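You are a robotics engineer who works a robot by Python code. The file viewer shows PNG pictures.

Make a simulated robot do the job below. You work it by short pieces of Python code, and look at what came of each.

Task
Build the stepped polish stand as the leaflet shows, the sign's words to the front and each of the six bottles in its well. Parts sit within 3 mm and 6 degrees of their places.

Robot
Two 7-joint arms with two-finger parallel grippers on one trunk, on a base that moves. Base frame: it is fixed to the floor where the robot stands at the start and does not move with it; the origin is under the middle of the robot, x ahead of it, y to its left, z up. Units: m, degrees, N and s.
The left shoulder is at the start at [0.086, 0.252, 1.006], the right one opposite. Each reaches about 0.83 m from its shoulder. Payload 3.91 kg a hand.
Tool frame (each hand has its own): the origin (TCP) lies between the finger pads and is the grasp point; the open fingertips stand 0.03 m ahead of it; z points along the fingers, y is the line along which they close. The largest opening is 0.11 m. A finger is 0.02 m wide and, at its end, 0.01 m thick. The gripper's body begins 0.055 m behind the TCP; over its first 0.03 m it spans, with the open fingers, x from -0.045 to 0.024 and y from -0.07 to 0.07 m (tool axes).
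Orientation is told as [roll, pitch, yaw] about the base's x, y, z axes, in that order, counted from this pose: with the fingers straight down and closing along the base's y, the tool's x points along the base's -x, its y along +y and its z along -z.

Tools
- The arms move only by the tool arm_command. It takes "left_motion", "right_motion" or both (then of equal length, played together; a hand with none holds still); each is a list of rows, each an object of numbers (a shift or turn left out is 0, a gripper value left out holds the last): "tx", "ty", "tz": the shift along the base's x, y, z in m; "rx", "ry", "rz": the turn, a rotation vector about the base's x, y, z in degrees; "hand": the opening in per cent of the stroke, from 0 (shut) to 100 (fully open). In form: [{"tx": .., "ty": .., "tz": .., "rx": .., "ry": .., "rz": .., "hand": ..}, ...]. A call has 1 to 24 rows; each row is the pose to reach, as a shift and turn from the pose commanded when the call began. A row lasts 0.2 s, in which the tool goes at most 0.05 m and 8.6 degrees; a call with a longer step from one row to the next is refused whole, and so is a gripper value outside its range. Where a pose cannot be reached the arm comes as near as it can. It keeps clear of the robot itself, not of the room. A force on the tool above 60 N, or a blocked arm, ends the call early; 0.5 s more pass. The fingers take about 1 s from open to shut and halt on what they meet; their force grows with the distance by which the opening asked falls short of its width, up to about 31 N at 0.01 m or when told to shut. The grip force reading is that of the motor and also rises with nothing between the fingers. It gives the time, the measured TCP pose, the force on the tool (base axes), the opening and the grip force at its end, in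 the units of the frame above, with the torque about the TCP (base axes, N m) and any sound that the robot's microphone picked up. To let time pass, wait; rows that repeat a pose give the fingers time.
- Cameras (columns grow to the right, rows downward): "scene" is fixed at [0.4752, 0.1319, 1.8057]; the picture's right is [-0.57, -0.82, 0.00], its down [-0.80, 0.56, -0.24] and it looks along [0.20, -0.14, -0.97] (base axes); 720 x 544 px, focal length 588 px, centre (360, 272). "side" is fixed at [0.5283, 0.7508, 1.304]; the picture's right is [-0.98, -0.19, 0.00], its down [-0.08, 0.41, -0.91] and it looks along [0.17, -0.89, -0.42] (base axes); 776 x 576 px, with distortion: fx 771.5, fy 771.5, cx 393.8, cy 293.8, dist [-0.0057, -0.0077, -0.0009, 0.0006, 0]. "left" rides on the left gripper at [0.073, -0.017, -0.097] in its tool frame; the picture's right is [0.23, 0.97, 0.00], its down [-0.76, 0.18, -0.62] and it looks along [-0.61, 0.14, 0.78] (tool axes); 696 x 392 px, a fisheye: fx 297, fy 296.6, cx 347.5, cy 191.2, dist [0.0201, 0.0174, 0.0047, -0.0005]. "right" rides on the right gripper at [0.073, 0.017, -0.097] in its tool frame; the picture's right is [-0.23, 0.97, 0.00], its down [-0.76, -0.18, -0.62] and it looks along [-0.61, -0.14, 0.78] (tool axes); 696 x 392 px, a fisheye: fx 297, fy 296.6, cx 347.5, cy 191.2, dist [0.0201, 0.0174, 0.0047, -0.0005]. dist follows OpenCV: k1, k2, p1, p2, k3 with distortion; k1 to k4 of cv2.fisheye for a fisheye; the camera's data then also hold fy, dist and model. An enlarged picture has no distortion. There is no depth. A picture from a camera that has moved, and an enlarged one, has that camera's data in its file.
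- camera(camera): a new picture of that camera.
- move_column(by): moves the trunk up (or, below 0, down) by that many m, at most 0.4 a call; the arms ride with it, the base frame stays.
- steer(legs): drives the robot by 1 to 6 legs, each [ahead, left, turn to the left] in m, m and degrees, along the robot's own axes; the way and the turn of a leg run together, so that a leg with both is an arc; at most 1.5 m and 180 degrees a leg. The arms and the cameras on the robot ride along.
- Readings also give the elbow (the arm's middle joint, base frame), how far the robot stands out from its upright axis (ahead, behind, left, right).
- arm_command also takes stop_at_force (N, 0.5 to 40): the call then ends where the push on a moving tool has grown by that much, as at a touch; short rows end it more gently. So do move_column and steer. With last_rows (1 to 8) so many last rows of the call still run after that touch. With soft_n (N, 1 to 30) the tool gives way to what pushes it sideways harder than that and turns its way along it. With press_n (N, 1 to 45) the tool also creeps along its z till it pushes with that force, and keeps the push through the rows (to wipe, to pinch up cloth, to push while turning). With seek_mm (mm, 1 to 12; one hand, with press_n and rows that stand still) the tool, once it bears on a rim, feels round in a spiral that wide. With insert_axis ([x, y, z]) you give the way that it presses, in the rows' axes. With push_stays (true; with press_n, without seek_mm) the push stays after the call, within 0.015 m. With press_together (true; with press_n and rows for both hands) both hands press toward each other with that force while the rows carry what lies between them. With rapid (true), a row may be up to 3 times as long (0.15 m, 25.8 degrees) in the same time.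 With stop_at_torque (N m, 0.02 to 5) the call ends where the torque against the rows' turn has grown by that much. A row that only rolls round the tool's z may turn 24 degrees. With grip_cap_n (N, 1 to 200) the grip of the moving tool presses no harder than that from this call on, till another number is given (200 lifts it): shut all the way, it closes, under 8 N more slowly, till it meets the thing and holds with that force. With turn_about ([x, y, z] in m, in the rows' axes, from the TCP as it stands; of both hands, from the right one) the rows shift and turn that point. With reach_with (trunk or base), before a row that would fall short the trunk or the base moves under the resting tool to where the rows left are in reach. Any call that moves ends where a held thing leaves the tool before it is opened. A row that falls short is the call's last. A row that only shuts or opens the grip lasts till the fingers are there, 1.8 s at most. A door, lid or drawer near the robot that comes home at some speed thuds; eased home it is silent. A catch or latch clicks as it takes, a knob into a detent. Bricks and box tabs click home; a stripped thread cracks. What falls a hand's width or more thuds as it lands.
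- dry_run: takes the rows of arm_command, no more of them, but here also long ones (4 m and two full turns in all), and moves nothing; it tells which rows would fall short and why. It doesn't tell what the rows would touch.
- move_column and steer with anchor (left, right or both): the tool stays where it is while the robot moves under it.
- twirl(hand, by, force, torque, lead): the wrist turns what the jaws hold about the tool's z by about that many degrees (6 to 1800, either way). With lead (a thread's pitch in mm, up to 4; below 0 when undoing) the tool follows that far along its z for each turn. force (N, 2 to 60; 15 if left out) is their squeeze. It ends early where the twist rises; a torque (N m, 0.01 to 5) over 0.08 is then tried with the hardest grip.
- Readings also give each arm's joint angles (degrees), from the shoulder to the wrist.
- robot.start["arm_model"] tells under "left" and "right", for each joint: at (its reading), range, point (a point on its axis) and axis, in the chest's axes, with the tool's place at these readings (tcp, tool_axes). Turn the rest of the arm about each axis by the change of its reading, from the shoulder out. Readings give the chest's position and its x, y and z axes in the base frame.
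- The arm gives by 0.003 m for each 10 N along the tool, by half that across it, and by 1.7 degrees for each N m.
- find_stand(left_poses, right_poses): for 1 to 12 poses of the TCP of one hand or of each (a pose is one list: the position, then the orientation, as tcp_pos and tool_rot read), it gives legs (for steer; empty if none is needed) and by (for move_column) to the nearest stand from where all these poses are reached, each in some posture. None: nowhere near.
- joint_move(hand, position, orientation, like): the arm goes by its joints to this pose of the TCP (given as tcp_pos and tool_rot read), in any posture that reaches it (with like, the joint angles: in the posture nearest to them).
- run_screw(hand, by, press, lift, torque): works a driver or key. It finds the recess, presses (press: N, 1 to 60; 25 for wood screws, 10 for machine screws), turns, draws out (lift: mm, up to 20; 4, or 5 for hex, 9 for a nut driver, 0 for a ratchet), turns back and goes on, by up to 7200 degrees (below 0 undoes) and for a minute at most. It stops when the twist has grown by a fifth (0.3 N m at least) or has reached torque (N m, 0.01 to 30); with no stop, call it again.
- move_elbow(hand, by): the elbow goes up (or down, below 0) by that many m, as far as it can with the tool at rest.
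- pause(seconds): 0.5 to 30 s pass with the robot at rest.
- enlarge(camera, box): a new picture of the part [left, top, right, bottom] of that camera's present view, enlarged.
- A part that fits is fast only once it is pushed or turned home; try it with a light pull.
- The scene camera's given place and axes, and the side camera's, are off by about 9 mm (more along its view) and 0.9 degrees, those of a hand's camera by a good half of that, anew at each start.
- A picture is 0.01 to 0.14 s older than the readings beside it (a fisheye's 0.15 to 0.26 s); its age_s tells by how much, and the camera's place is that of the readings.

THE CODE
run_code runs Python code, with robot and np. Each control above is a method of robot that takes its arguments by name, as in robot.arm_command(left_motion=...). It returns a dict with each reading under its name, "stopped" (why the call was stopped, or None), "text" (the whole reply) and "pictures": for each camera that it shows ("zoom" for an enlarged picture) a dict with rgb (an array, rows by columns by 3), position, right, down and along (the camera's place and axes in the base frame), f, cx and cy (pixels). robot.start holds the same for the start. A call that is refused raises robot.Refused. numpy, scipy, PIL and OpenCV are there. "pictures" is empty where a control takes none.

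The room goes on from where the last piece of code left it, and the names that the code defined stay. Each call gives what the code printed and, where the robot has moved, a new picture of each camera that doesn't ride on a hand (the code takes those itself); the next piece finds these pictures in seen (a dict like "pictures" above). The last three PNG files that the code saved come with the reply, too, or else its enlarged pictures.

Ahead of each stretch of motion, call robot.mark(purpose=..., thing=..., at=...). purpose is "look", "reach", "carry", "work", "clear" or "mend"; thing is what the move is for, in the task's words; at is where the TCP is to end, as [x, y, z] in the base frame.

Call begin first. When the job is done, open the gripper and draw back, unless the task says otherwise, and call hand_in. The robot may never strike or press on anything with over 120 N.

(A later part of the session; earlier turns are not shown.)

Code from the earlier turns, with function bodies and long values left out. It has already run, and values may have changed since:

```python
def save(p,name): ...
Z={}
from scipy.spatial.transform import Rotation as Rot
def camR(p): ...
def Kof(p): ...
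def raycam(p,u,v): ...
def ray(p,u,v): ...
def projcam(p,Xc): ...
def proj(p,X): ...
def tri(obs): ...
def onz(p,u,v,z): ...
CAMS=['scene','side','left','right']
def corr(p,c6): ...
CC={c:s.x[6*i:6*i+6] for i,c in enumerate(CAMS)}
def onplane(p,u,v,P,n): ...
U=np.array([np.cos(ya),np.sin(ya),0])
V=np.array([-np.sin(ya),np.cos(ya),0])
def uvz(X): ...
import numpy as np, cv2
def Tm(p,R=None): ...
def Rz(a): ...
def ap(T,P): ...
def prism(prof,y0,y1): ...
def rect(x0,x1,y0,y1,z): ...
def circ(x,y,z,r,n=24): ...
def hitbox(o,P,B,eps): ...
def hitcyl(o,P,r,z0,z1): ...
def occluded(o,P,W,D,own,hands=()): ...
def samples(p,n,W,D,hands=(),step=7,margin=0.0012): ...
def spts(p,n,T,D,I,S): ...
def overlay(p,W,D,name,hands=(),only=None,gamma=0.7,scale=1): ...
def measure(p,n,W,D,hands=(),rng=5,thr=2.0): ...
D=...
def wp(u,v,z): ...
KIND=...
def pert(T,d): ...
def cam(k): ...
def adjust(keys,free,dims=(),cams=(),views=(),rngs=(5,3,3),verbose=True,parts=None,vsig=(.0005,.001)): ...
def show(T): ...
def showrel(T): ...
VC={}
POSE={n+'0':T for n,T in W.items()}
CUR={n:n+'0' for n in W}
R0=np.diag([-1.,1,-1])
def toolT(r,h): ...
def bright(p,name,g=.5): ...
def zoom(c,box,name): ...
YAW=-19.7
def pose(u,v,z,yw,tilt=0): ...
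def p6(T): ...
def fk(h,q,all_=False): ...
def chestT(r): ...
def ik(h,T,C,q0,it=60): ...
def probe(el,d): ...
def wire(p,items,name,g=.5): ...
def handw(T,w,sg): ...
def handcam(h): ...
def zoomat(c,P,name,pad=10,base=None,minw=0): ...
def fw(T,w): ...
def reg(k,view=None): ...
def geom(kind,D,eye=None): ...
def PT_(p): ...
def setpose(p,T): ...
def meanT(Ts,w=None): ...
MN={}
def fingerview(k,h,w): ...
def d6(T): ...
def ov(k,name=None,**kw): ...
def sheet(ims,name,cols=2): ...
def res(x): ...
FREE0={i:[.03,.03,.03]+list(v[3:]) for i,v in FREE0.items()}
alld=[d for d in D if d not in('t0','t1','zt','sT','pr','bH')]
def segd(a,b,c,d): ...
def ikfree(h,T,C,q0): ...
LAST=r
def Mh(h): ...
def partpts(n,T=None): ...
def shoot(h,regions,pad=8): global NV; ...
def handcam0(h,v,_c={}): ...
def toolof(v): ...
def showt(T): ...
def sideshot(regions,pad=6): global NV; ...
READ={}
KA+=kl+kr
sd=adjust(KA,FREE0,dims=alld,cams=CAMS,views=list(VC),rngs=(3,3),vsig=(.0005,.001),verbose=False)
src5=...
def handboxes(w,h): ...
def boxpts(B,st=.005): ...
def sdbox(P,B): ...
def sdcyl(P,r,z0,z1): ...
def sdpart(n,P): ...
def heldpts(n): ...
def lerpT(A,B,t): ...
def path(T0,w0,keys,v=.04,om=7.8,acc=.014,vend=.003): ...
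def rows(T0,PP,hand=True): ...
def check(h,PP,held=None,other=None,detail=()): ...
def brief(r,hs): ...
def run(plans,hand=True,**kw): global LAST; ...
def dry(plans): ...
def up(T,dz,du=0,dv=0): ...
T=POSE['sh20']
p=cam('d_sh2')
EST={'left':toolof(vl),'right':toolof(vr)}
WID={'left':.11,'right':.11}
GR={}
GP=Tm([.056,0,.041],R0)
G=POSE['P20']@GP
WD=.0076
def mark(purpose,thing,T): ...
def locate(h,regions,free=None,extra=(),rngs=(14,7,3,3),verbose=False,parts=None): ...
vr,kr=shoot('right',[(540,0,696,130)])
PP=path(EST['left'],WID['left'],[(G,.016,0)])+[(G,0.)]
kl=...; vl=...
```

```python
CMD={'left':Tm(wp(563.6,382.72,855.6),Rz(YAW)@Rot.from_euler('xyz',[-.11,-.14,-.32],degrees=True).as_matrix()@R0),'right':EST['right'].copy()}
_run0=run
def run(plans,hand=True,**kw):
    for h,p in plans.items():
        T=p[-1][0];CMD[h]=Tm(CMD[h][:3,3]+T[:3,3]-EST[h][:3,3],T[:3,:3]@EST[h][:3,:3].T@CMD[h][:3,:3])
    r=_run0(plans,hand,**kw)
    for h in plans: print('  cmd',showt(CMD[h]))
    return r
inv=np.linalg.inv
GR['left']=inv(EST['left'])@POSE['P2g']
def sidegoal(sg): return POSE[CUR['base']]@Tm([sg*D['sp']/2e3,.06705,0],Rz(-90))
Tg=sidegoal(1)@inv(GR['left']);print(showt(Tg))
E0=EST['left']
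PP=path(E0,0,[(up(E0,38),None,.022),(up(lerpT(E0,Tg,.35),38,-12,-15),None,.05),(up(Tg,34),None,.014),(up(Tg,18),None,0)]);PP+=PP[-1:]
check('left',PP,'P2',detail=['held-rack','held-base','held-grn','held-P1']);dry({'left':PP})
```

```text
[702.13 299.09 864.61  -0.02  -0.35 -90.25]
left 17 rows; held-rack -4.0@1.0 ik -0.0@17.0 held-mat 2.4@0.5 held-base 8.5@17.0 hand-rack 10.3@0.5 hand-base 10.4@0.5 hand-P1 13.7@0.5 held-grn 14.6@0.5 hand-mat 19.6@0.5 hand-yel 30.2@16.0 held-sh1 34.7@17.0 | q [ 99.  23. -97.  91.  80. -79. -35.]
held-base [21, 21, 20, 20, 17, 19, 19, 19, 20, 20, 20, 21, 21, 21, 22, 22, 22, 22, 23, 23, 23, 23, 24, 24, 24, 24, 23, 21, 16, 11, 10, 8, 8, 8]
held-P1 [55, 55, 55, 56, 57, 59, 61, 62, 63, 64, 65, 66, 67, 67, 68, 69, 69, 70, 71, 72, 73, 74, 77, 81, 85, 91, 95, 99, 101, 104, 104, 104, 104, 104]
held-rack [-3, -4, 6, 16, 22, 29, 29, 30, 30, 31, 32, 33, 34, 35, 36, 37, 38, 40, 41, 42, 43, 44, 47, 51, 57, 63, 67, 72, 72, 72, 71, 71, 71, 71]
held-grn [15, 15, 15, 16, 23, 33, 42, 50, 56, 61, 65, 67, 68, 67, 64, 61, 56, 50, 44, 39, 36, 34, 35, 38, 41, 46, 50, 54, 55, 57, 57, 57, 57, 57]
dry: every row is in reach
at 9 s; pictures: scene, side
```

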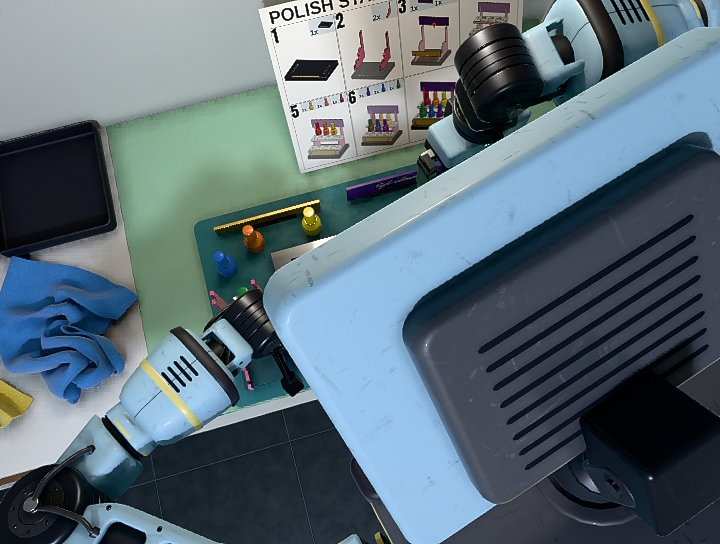

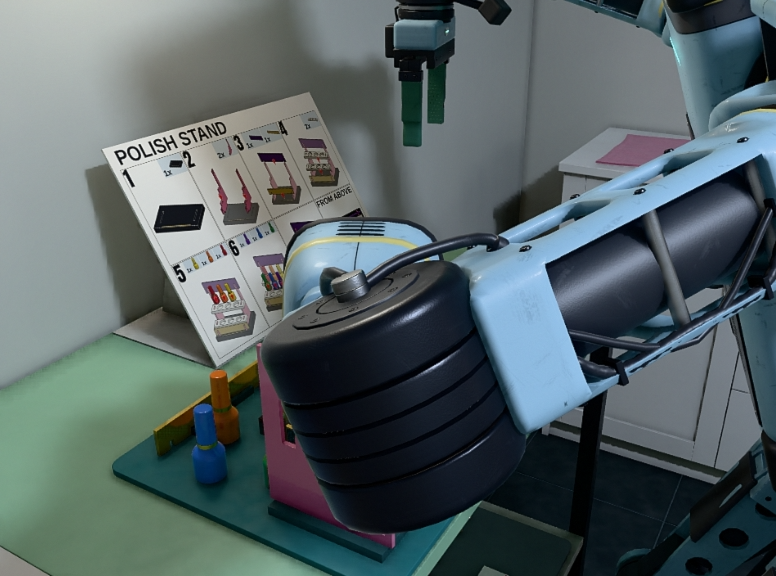

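```python
mark('carry','side panel',Tg)
run({'left':PP})
def newpose(n,T):
    i='%s_%d'%(n,len(POSE));POSE[i]=T.copy();CUR[n]=i;return i
i=newpose('P2',meanT([EST['left'],toolT(LAST,'left')])@GR['left'])
vl,kl=locate('left',[(300,0,440,200),(400,20,640,260),(120,0,330,230)],free={i:[.002]*3+[.005]*3},verbose=True)
print('panel',show(POSE[i]),'goal',show(sidegoal(1)));print('tool in part',showrel(inv(POSE[i])@EST['left']@Tm([0,0,0],R0)))
vr,kr=shoot('right',[(440,30,600,150)])
VC[vr]=d6(inv(PT_(Z[vr]))@EST['right']@MN['right'])
kd=sideshot([ap(sidegoal(1),[[0,0,0],[.134,0,0],[0,0,.05]])])
sheet([ov(k) for k in kl+kr+kd],'a.png',3)
```

```text
left [701.22 299.4  883.2    0.    -0.1  -90.1 ] F [ 0.2 -0.5 -0.2] Tq [0.04, 0.0, -0.02] w 0.0048 g 30.9 q [101.  23. -99.  91.  81. -78. -34.] elb [ 507.1  530.6 1144.1]
  t 12.8 stopped: None chest [0.2942, 0.0066, 1.2028] ["left joints allow a turn about the tool's z of: [130.0, -210.0]"]
  cmd [701.6  298.53 884.54  -0.11  -0.21 -90.1 ]
l7a base:114/0.53 P2:225/0.22 rail:20/0.37 yel:11/0.72
l7b base:18/0.29 sign:6/0.32 rail:89/0.16 yel:39/0.53 ora:56/0.56
l7c base:284/0.30
l7 seen [702.98 299.54 884.38   0.03  -0.13 -90.14] aimed [702.13 299.09 882.61  -0.02  -0.35 -90.25] sd [0.12 0.12 0.06 0.04 0.03 0.02]
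panel [703.3  356.26 847.61   0.05   0.12 -90.2 ] goal [702.59 355.56 826.95  -0.     0.   -90.24]
tool in part [56.65 -0.09 36.88 -0.02 -0.25  0.06]
at 13 s; pictures: scene, side
```

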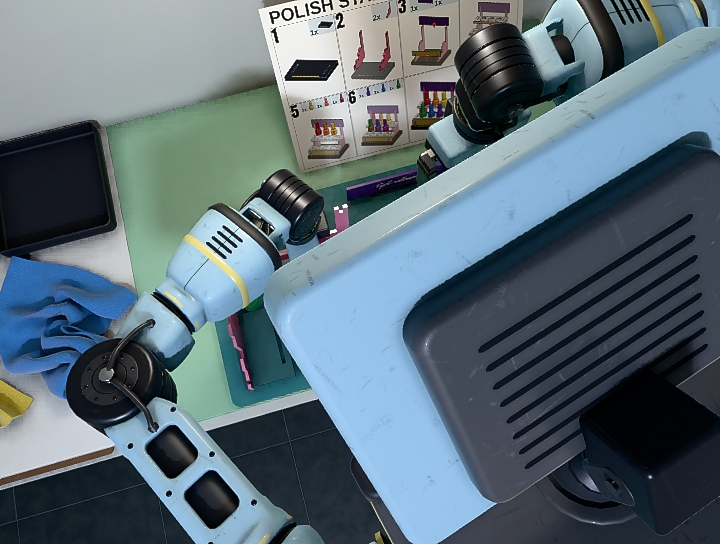

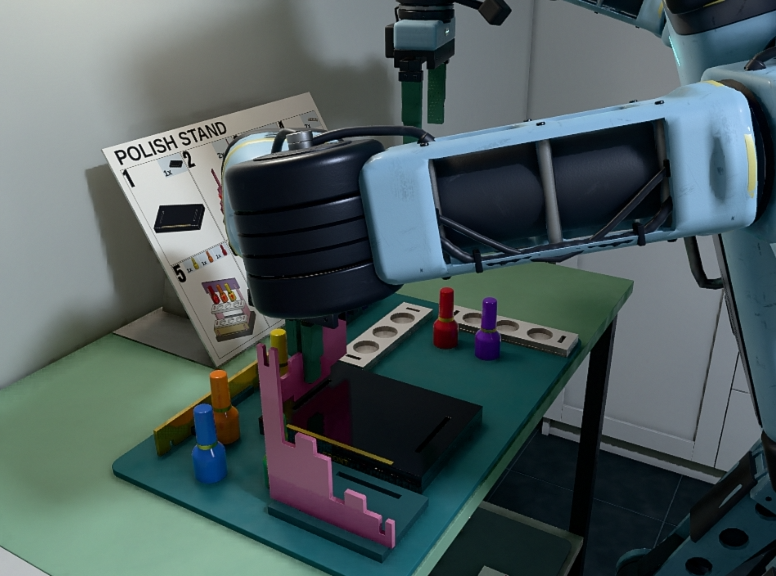

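```python
sd=adjust(kr,{},views=[vr],rngs=(8,4,3),vsig=(.002,.003),parts=['base','P1','ora','blu','grn','sh1'])
sheet([ov(k) for k in kl[:2]],'a.png');sheet([ov(kr[0])],'b.png');sheet([ov(kd[0])],'c.png')
```

```text
r8a base:187/0.37 P1:16/0.25 sh1:18/0.30 grn:8/0.44
at 13 s; pictures: a.png, b.png, c.png
```

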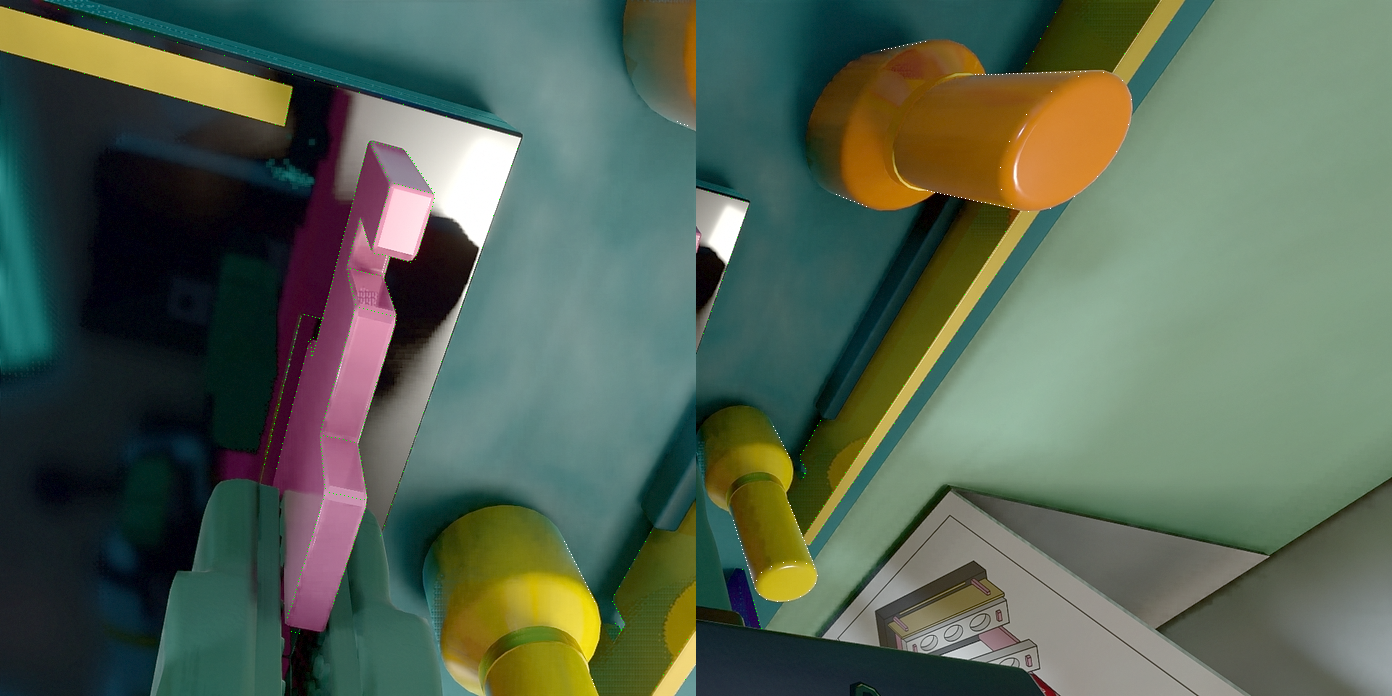

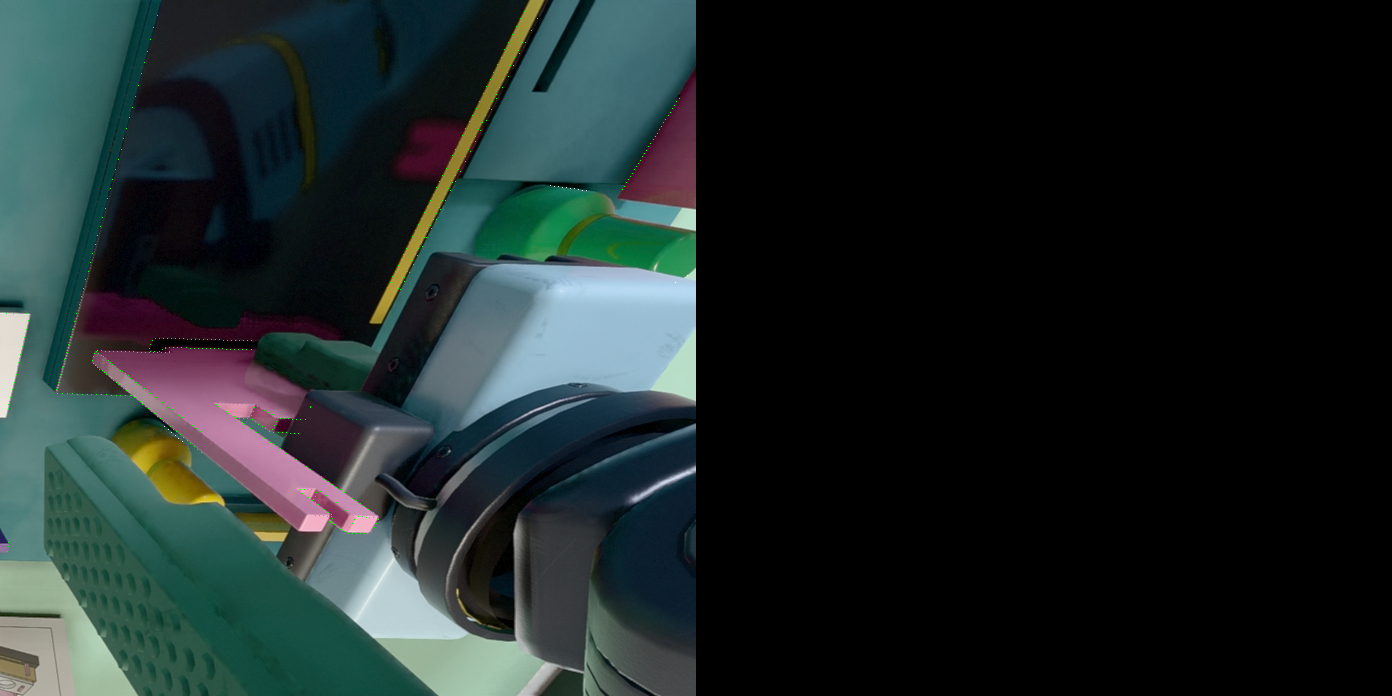

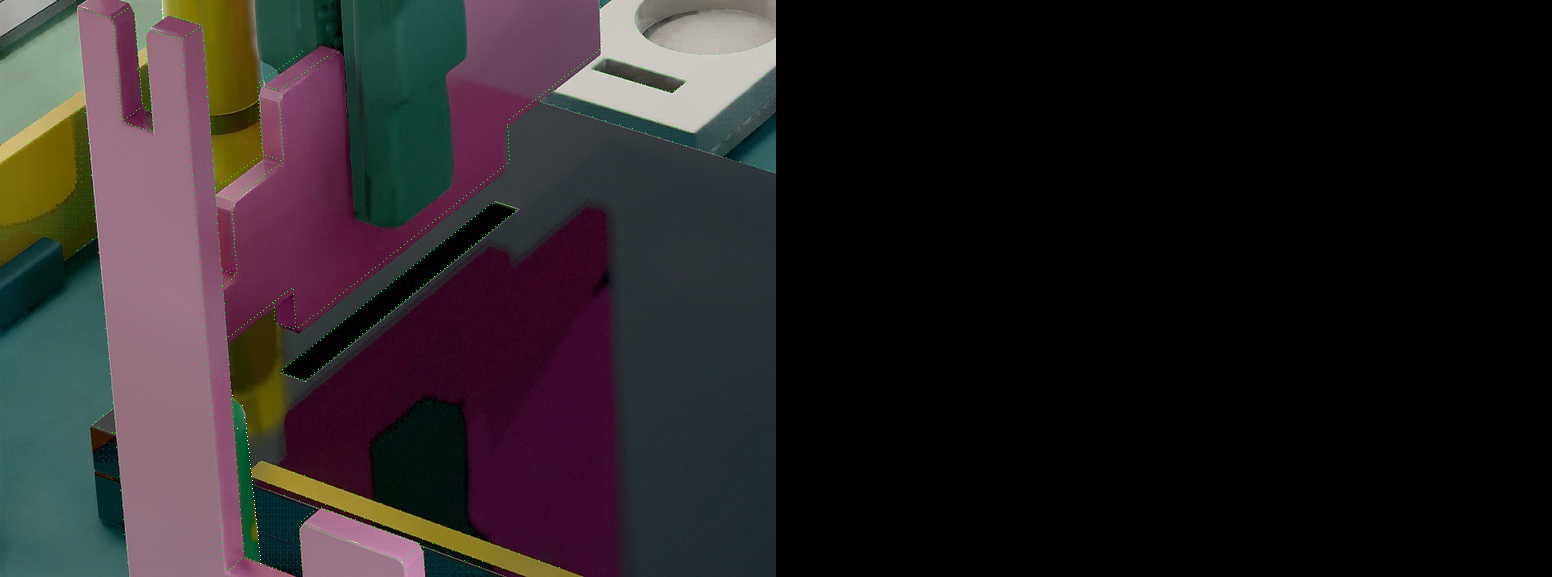

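```python
sd=adjust(kl+kr+kd,{i:[.002]*3+[.005]*3},views=[vl,vr],dims=['t0','t1','zt'],rngs=(6,3,3),vsig=(.002,.003))
EST['left']=toolof(vl);GR['left']=inv(EST['left'])@POSE[i]
print('tool',showt(EST['left']),'panel',show(POSE[i]),sd['p',i],[round(D[k],2) for k in('t0','t1','zt')]);print('tool in part',showrel(inv(POSE[i])@EST['left']@Tm([0,0,0],R0)))
def sidegoal(sg): return POSE[CUR['base']]@Tm([sg*D['sp']/2e3,(D['bs0']+D['bs1']+D['t0']+D['t1'])/2e3,0],Rz(-90))
print('goal',show(sidegoal(1)))
Tg=sidegoal(1)@inv(GR['left'])
PP=path(EST['left'],0,[(up(Tg,D['zt']+2.5),None,0)],v=.004,vend=.002);PP+=PP[-1:]
run({'left':PP})
def heldlook(h,n,regs,oregs=None,sregs=None,goal=None,sig=(.001,.004),verbose=False):
    global vl,kl,kr,kd,vr
    o='right' if h=='left' else 'left'
    E=meanT([EST[h],toolT(LAST,h)],[2,1]);i=newpose(n,E@GR[h])
    vl,kl=locate(h,regs,parts=[a for a in CUR if a!=n],rngs=(12,6,3));POSE[i]=EST[h]@GR[h];kr=[];kd=[];vs=[vl]
    if oregs:
        vr,kr=shoot(o,oregs);VC[vr]=d6(inv(PT_(Z[vr]))@EST[o]@MN[o]);vs.append(vr)
        adjust(kr,{},views=[vr],rngs=(10,5),vsig=(.002,.003),parts=[a for a in CUR if a!=n],verbose=False)
    if sregs: kd=sideshot(sregs)
    sd=adjust(kl+kr+kd,{i:[sig[0]]*3+[sig[1]]*3},views=vs,rngs=(8,4,3,3),vsig=(.002,.003),verbose=verbose)
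    EST[h]=toolof(vl);G0=GR[h];GR[h]=inv(EST[h])@POSE[i]
    print('tool',showt(EST[h]),'slip',showrel(inv(G0)@GR[h]),'sd',np.round(sd['p',i],2))
    if goal is not None: print('part in goal',showrel(inv(goal)@POSE[i]))
RG=[(300,0,440,200),(400,20,640,260),(120,0,330,230)];SR=[ap(sidegoal(1),[[0,0,0],[.134,0,0],[0,0,.05]])]
heldlook('left','P2',RG,[(440,30,600,150)],SR,sidegoal(1))
ov(kd[0],'c.png')
```

```text
l7a base:114/0.60 P2:224/0.35 rail:20/0.28 yel:11/0.44
l7b base:18/0.53 sign:6/0.44 rail:89/0.19 yel:39/0.40 ora:56/0.64
l7c base:284/0.30
r8a base:187/0.36 P1:16/0.12 P2:153/0.23 sh1:18/0.28 yel:4/0.85 grn:7/0.07
d9a base:178/0.31 P1:279/0.53 P2:161/0.23 rail:24/0.67 sh1:68/0.32 grn:25/0.28
tool [702.85 299.57 884.41   0.08  -0.16 -90.14] panel [703.36 356.05 846.36  -0.03   0.18 -90.2 ] [0.0642 0.0593 0.0934 0.0534 0.0765 0.0558] [29.04, 98.78, 9.54]
tool in part [56.37 -0.34 38.22  0.1  -0.34  0.05]
goal [702.59 355.57 826.95  -0.     0.   -90.24]
  left [699.99 298.96 877.5   -0.1   -0.7  -90.1 ] F [ 0.1  0.3 -1.4] Tq [0.0, -0.01, 0.02] w 0.0048 g 31.0 q [100.  23. -99.  91.  81. -77. -35.] elb [ 503.2  530.7 1137.3]
  t 13.7 stopped: None chest [0.2942, 0.0067, 1.2028] ["left joints allow a turn about the tool's z of: [130.0, -210.0]"]
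  cmd [700.77 298.16 877.34  -0.08  -0.39 -90.14]
l10 seen [702.67 298.71 877.39  -0.17  -0.57 -90.  ] aimed [702.02 299.2  877.21   0.1   -0.34 -90.19] sd [0.12 0.15 0.07 0.06 0.03 0.03]
tool [702.56 298.72 877.41  -0.12  -0.59 -90.01] slip [ 0.04  0.01  0.26 -0.02 -0.24 -0.17] sd [0.07 0.06 0.1  0.06 0.08 0.06]
part in goal [ 0.69  0.23 12.25 -0.24 -0.5   0.  ]
at 14 s; pictures: scene, side, c.png
```

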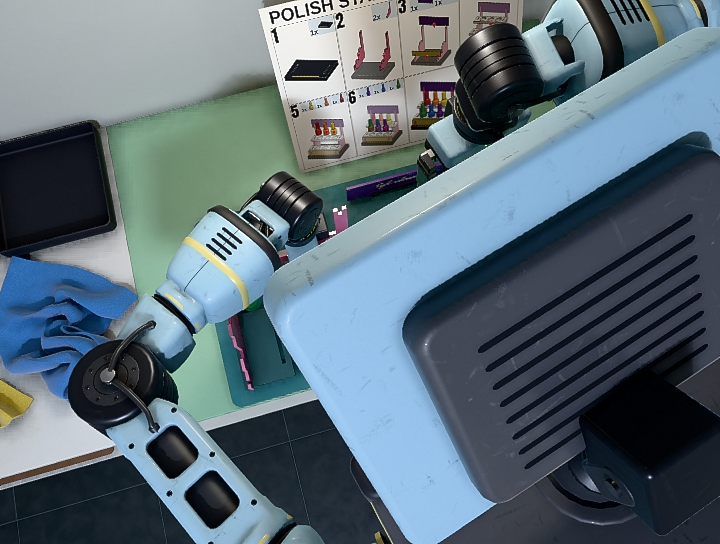

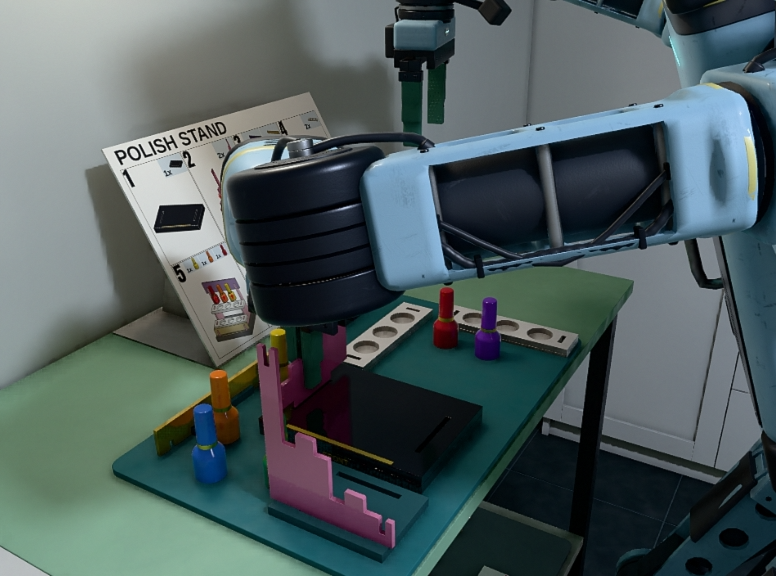

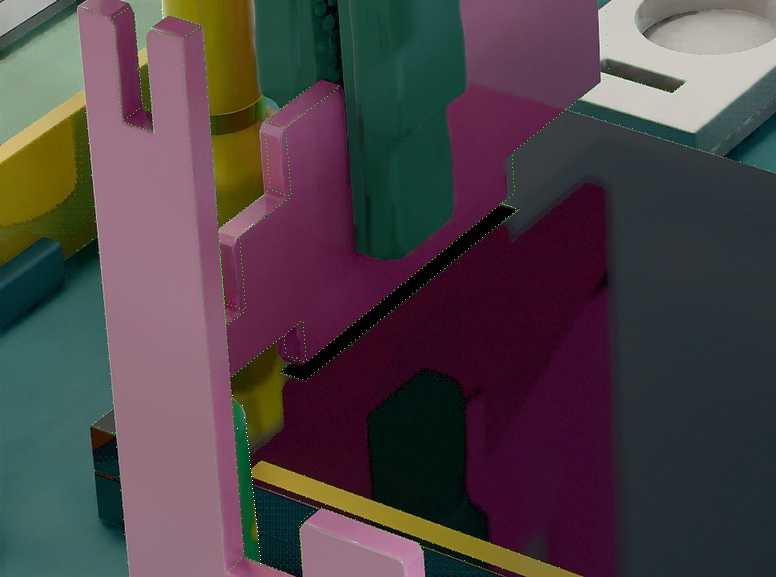

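```python
def insert(h,goal,over=1.5,first=1.,step=3.5,F=6,**kw):
    Tg=goal@inv(GR[h]);z0=(EST[h][2,3]-Tg[2,3])*1e3
    zs=[z0-first]+list(np.linspace(z0-first-1.5,-over,int(np.ceil((z0-first-1.5+over)/step))+1))
    E=EST[h].copy();r=run({h:[(up(Tg,z),0) for z in zs]},hand=False,stop_at_force=F,**kw);print('  seat z',round(Tg[2,3]*1e3,1));return r
r=insert('left',sidegoal(1))
EST['left']=meanT([up(EST['left'],0 if r['stopped'] else 1.5),toolT(r,'left')])
heldlook('left','P2',RG,[(440,30,600,150)],SR,sidegoal(1))
ov(kd[0],'c.png')
```

```text
left [701.15 298.1  864.6    0.2   -0.4  -90.2 ] F [-1.6 -0.   5.8] Tq [-0.22, 0.11, -0.02] w 0.0048 g 31.0 q [ 99.  22. -99.  90.  79. -76. -35.] elb [ 504.4  527.5 1130.8]
  t 15.5 stopped: None chest [0.2937, 0.0066, 1.2029] ["left joints allow a turn about the tool's z of: [130.0, -210.0]"]
  cmd [700.38 298.52 863.1    0.16   0.11 -90.14]
  seat z 864.7
l13 seen [702.44 299.44 864.78   0.02  -0.37 -90.09] aimed [701.66 298.59 864.63   0.16  -0.25 -90.11] sd [0.09 0.11 0.04 0.04 0.02 0.02]
tool [702.26 299.43 864.83   0.09  -0.37 -90.09] slip [-0.1  -0.04  0.35  0.07  0.22  0.16] sd [0.06 0.05 0.09 0.06 0.07 0.05]
part in goal [-0.27  0.1   0.24  0.04 -0.05  0.09]
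at 16 s; pictures: scene, side, c.png
```

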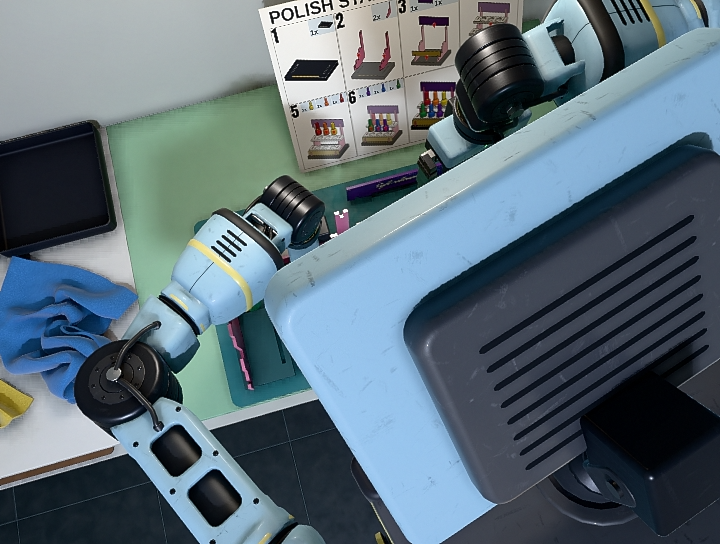

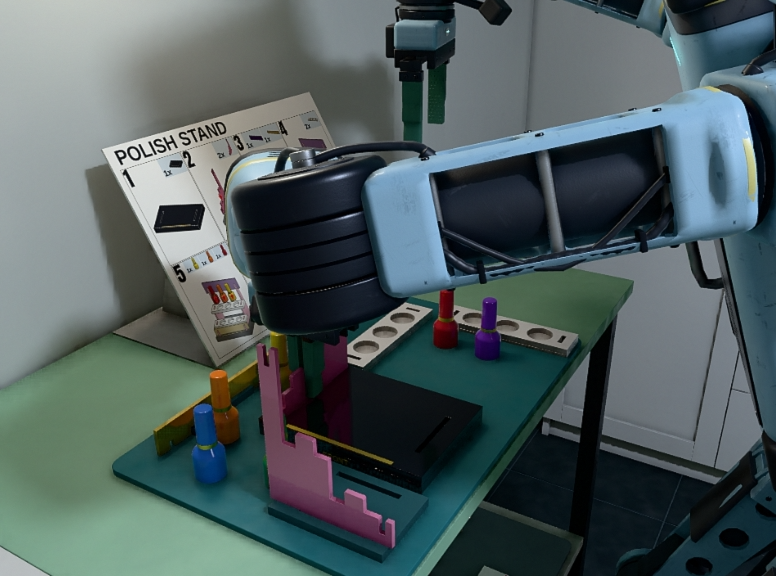

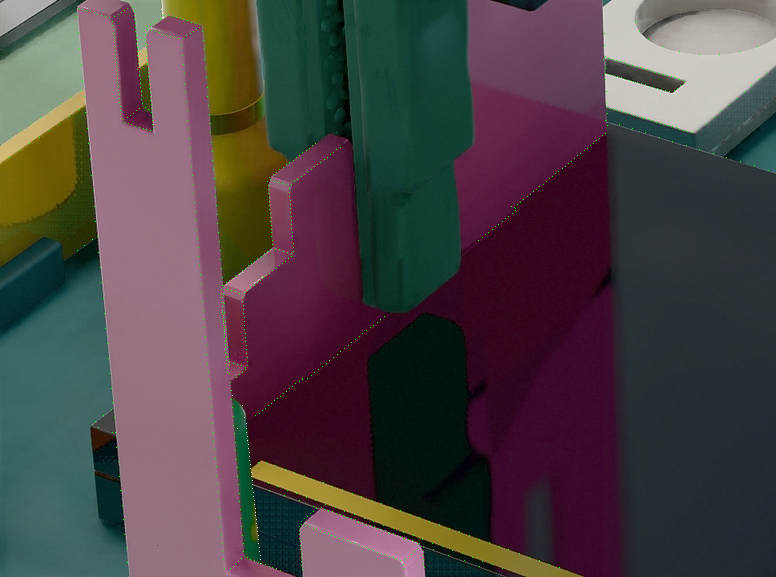

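```python
newpose('P2',sidegoal(1))
GP=Tm([.056,0,.040],R0);G=POSE['P10']@GP
E0=EST['left']
Ga=up(G,2.2,1.3,0)   # allow for the present push and the tracking offset seen at the rack
keys=[(up(E0,82,0,12),.03,.03),(pose(600,350,950,-45),None,.06),(up(Ga,90,-12),None,.035),(up(Ga,25,-1),.022,.01),(Ga,.02,0)]
PP=[(up(E0,1.5),.012),(up(E0,1.5),.026)]+path(up(E0,1.5),.026,keys)
check('left',PP,detail=['hand-P2','hand-P1','hand-grn']);dry({'left':PP})
```

```text
left 21 rows; ik -0.0@21.0 hand-P2 0.4@0.5 hand-P1 7.5@21.0 hand-base 8.5@0.5 hand-rack 12.1@21.0 arm-P2 17.6@1.0 arm-P1 18.2@21.0 hand-yel 18.9@2.0 hand-mat 21.3@21.0 | q [ 93.  56. -98. 119.  71. -76.  51.]
hand-P1 [48, 48, 48, 48, 48, 48, 47, 45, 46, 51, 53, 60, 60, 59, 59, 60, 63, 69, 60, 53, 46, 41, 36, 33, 32, 31, 28, 26, 24, 21, 18, 19, 18, 19, 9, 9, 9, 8, 8, 8, 8, 8]
hand-P2 [0, 3, 7, 10, 10, 11, 11, 11, 12, 13, 15, 25, 29, 35, 41, 48, 56, 62, 68, 75, 82, 90, 98, 105, 111, 119, 126, 134, 140, 145, 148, 152, 152, 154, 149, 145, 141, 133, 129, 125, 125, 124]
hand-grn [69, 70, 70, 70, 73, 75, 85, 88, 89, 88, 86, 85, 83, 79, 73, 66, 61, 56, 53, 50, 49, 50, 50, 50, 50, 51, 54, 58, 63, 69, 74, 80, 80, 80, 76, 72, 67, 57, 52, 47, 46, 45]
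dry: every row is in reach
at 16 s; pictures: scene, side
```

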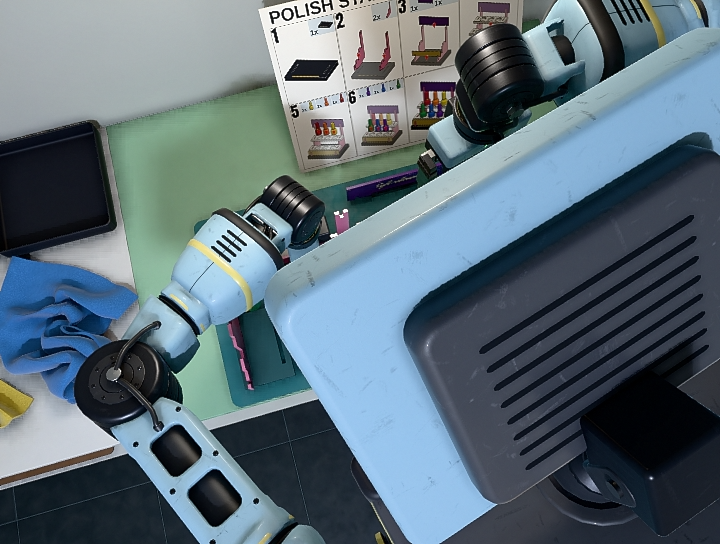

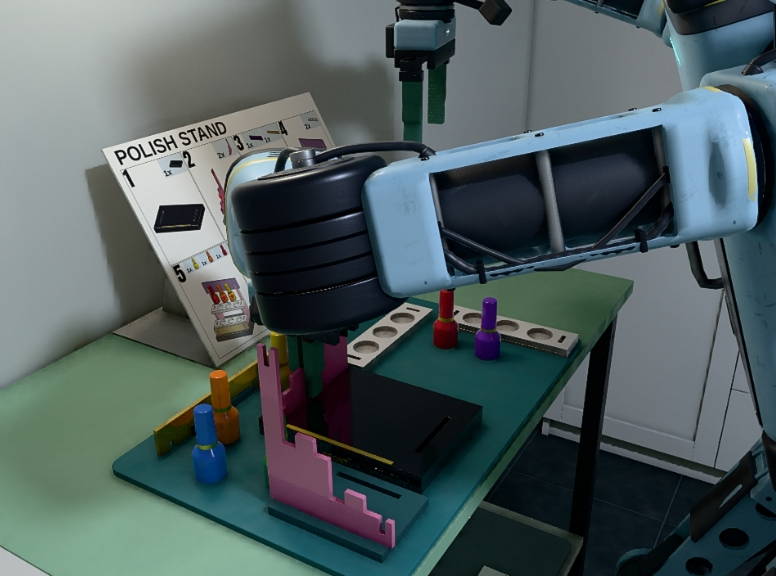

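```python
mark('clear','side panel',keys[0][0])
run({'left':[(E0,.026)]})
mark('reach','second side panel',G)
run({'left':path(E0,.026,keys)})
vl,kl=locate('left',[(300,0,440,200),(40,0,330,230)],verbose=True)
print('tool in part',showrel(inv(POSE['P10'])@EST['left']@Tm([0,0,0],R0)))
sheet([ov(k) for k in kl],'a.png')
```

```text
left [701.02 298.16 864.6    0.2   -0.4  -90.2 ] F [ 0.7  0.8 -0.4] Tq [-0.02, 0.0, 0.0] w 0.0256 g 0.1 q [ 99.  22. -99.  90.  79. -76. -35.] elb [ 504.4  527.5 1130.8]
  t 16.5 stopped: None chest [0.2942, 0.0067, 1.2028] ['left_mean force: [-0.08, -0.18, 0.23]', 'right_mean force: [0.18, 0.13, 0.32]', "left joints allow a turn about the tool's z of: [130.0, -210.0]"]
  cmd [700.38 298.52 863.1    0.16   0.11 -90.14]
  left [563.54 443.32 856.9    0.1    0.5   -0.3 ] F [-0.2 -0.2  0. ] Tq [0.02, -0.01, -0.05] w 0.0218 g 0.0 q [  95.   56. -100.  119.   72.  -75.   51.] elb [ 358.9  655.7 1135.2]
  t 20.8 stopped: None chest [0.2938, 0.0048, 1.2032] ["left joints allow a turn about the tool's z of: [220.0, -120.0]"]
  cmd [563.2  443.13 856.63   0.05   0.49  -0.24]
l16a P1:253/0.27
l16b base:224/0.45 P1:92/0.18 sh1:63/0.08
l16 seen [563.71 444.38 856.52   0.12   0.54  -0.16] aimed [565.08 444.05 858.36  -0.03   0.    -0.18] sd [0.08 0.13 0.13 0.06 0.03 0.02]
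tool in part [55.93  0.33 40.36  0.15  0.54  0.02]
at 21 s; pictures: scene, side, a.png
```

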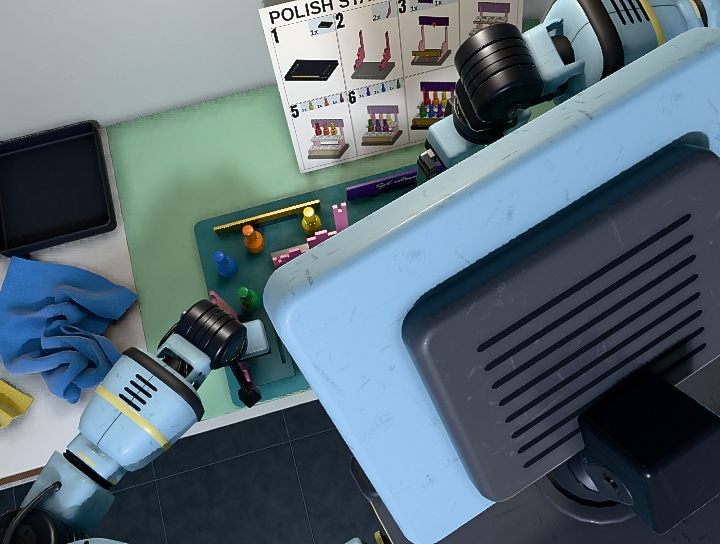

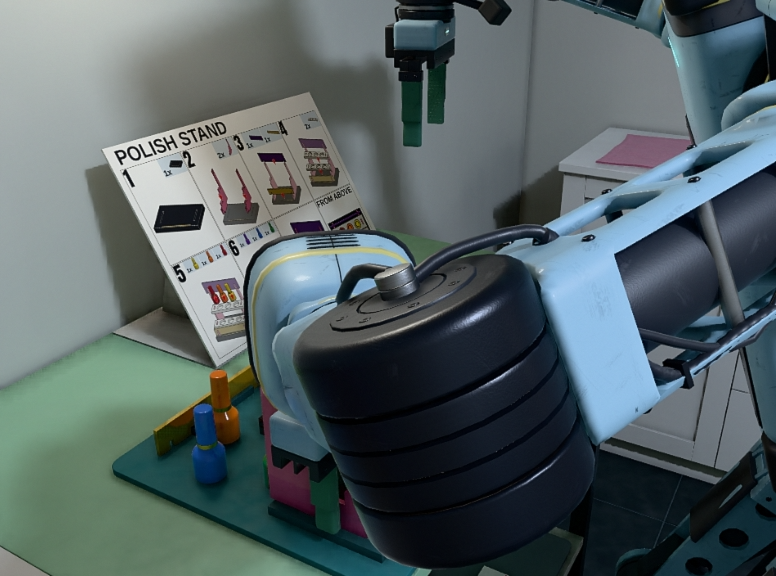

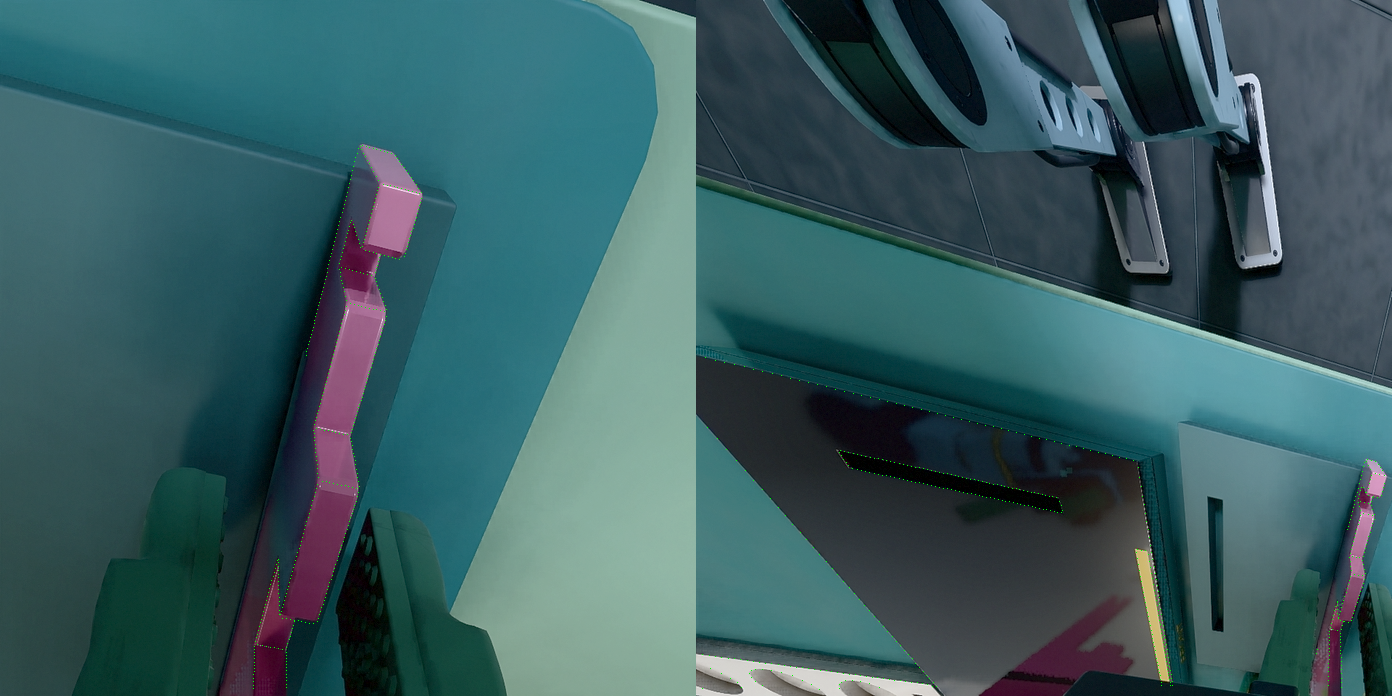

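```python
run({'left':[(EST['left'],0.)]})
E0=EST['left'];Tp=inv(POSE['P10'])@E0;Tp[1,3]=-.0003;Tp[:3,:3]=Rot.from_euler('y',.54,degrees=True).as_matrix()@R0;GR['left']=inv(Tp)
Tg=sidegoal(-1)@inv(GR['left']);print(showt(Tg))
PP=path(E0,0,[(up(E0,40),None,.022),(up(lerpT(E0,Tg,.25),42,-22,0),None,.05),(up(Tg,34),None,.016),(up(Tg,13.5),None,0)],vend=.002);PP+=PP[-1:]
check('left',PP,'P1',detail=['held-rack','held-base','held-grn']);dry({'left':PP})
```

```text
left [563.48 443.19 856.7    0.1    0.4   -0.2 ] F [-0.5 -1.  -0.1] Tq [-0.01, -0.02, 0.03] w 0.0046 g 30.9 q [  95.   56. -100.  119.   72.  -75.   51.] elb [ 358.9  655.7 1135.2]
  t 21.3 stopped: None chest [0.2938, 0.0047, 1.2032] ['left_mean force: [-0.03, 0.11, -0.04]', 'right_mean force: [-0.04, -0.18, -0.14]', "left joints allow a turn about the tool's z of: [220.0, -120.0]"]
  cmd [563.2  443.13 856.63   0.05   0.49  -0.24]
[547.65 300.29 867.3   -0.     0.54 -90.24]
left 18 rows; held-rack -4.1@1.0 ik -0.0@18.0 held-mat 2.4@0.5 held-base 4.0@18.0 held-grn 10.9@2.5 hand-rack 12.9@0.5 hand-mat 22.2@0.5 hand-base 23.8@18.0 | q [  98.   36. -102.  126.   71.  -81.  -12.]
held-base [82, 82, 82, 82, 77, 72, 63, 55, 47, 40, 35, 30, 26, 24, 24, 24, 24, 24, 24, 24, 24, 24, 24, 24, 24, 24, 24, 23, 20, 17, 12, 6, 5, 4, 4, 4]
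held-rack [-3, -4, 5, 14, 23, 31, 32, 33, 33, 34, 34, 34, 34, 35, 35, 35, 35, 35, 35, 35, 35, 35, 36, 37, 39, 42, 44, 44, 41, 39, 34, 29, 29, 28, 28, 28]
held-grn [15, 15, 15, 15, 11, 14, 14, 18, 24, 31, 39, 48, 58, 67, 77, 85, 92, 98, 103, 107, 110, 112, 113, 113, 111, 109, 107, 105, 104, 103, 103, 103, 103, 103, 103, 103]
dry: every row is in reach
at 21 s; pictures: scene, side
```

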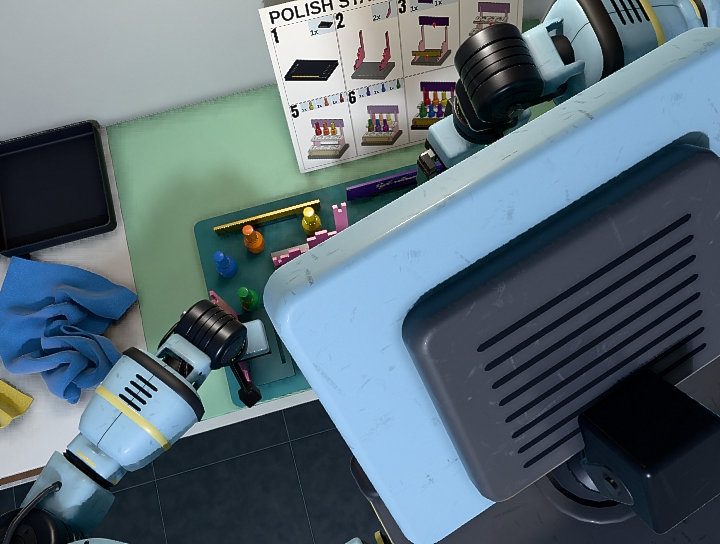

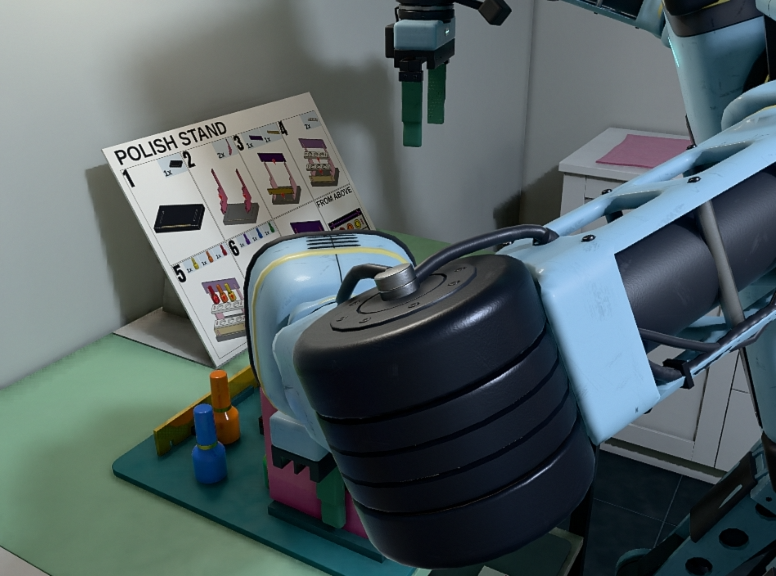

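```python
PP=path(E0,0,[(up(E0,40),None,.022),(up(lerpT(E0,Tg,.14),42,-24,0),None,.05),(up(Tg,34),None,.016),(up(Tg,13.5),None,0)],vend=.002);PP+=PP[-1:]
check('left',PP,'P1',detail=['held-grn'])
mark('carry','second side panel',Tg)
run({'left':PP})
SR=[ap(sidegoal(-1),[[0,0,0],[.134,0,0],[0,0,.05]])];RG=[(300,0,440,200),(400,20,660,280)]
heldlook('left','P1',RG,[(430,0,590,110)],SR,sidegoal(-1),verbose=True)
sheet([ov(k) for k in kl],'a.png');sheet([ov(k) for k in kr+kd],'b.png')
```

```text
left 18 rows; held-rack -4.1@1.0 ik -0.0@18.0 held-mat 2.4@0.5 held-base 4.0@18.0 held-grn 12.8@2.5 hand-rack 12.9@0.5 hand-mat 22.2@0.5 hand-base 23.8@18.0 | q [  98.   36. -102.  126.   71.  -81.  -12.]
held-grn [15, 15, 15, 15, 13, 17, 18, 21, 26, 32, 40, 48, 57, 67, 76, 84, 91, 97, 102, 107, 110, 112, 112, 113, 111, 109, 107, 105, 104, 103, 103, 103, 103, 103, 103, 103]
  left [547.32 298.47 878.8   -0.2    0.5  -90.2 ] F [ 0.2  0.2 -1.1] Tq [0.01, 0.0, 0.0] w 0.0046 g 30.9 q [ 100.   35. -104.  125.   71.  -80.  -12.] elb [ 462.8  586.8 1135.3]
  t 25.2 stopped: None chest [0.2932, 0.0052, 1.2036] ["left joints allow a turn about the tool's z of: [160.0, -190.0]"]
  cmd [547.14 299.04 880.92  -0.07   0.49 -90.32]
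l17 seen [548.56 300.35 879.98   0.07   0.52 -90.25] aimed [547.65 300.29 880.8   -0.     0.54 -90.24] sd [0.17 0.25 0.2  0.06 0.05 0.04]
l17a base:113/0.45 P1:216/0.26
l17b base:175/0.21 P1:61/0.34 P2:126/1.48 rail:86/0.21 sh1:13/0.47 yel:26/0.97 ora:37/0.35 blu:8/0.24 grn:58/0.50
r18a base:210/0.38 P2:151/1.14 sign:14/0.24 rail:42/0.18 sh1:31/0.33 ora:36/0.36 blu:43/0.68 grn:38/1.05
d19a P1:222/0.38
tool [548.46 300.29 879.69   0.15   0.54 -90.23] slip [-0.02 -0.11  0.53 -0.11 -0.03 -0.02] sd [0.08 0.05 0.09 0.06 0.08 0.05]
part in goal [-0.02  0.79 12.91  0.05 -0.03 -0.01]
at 25 s; pictures: scene, side, a.png, b.png
```

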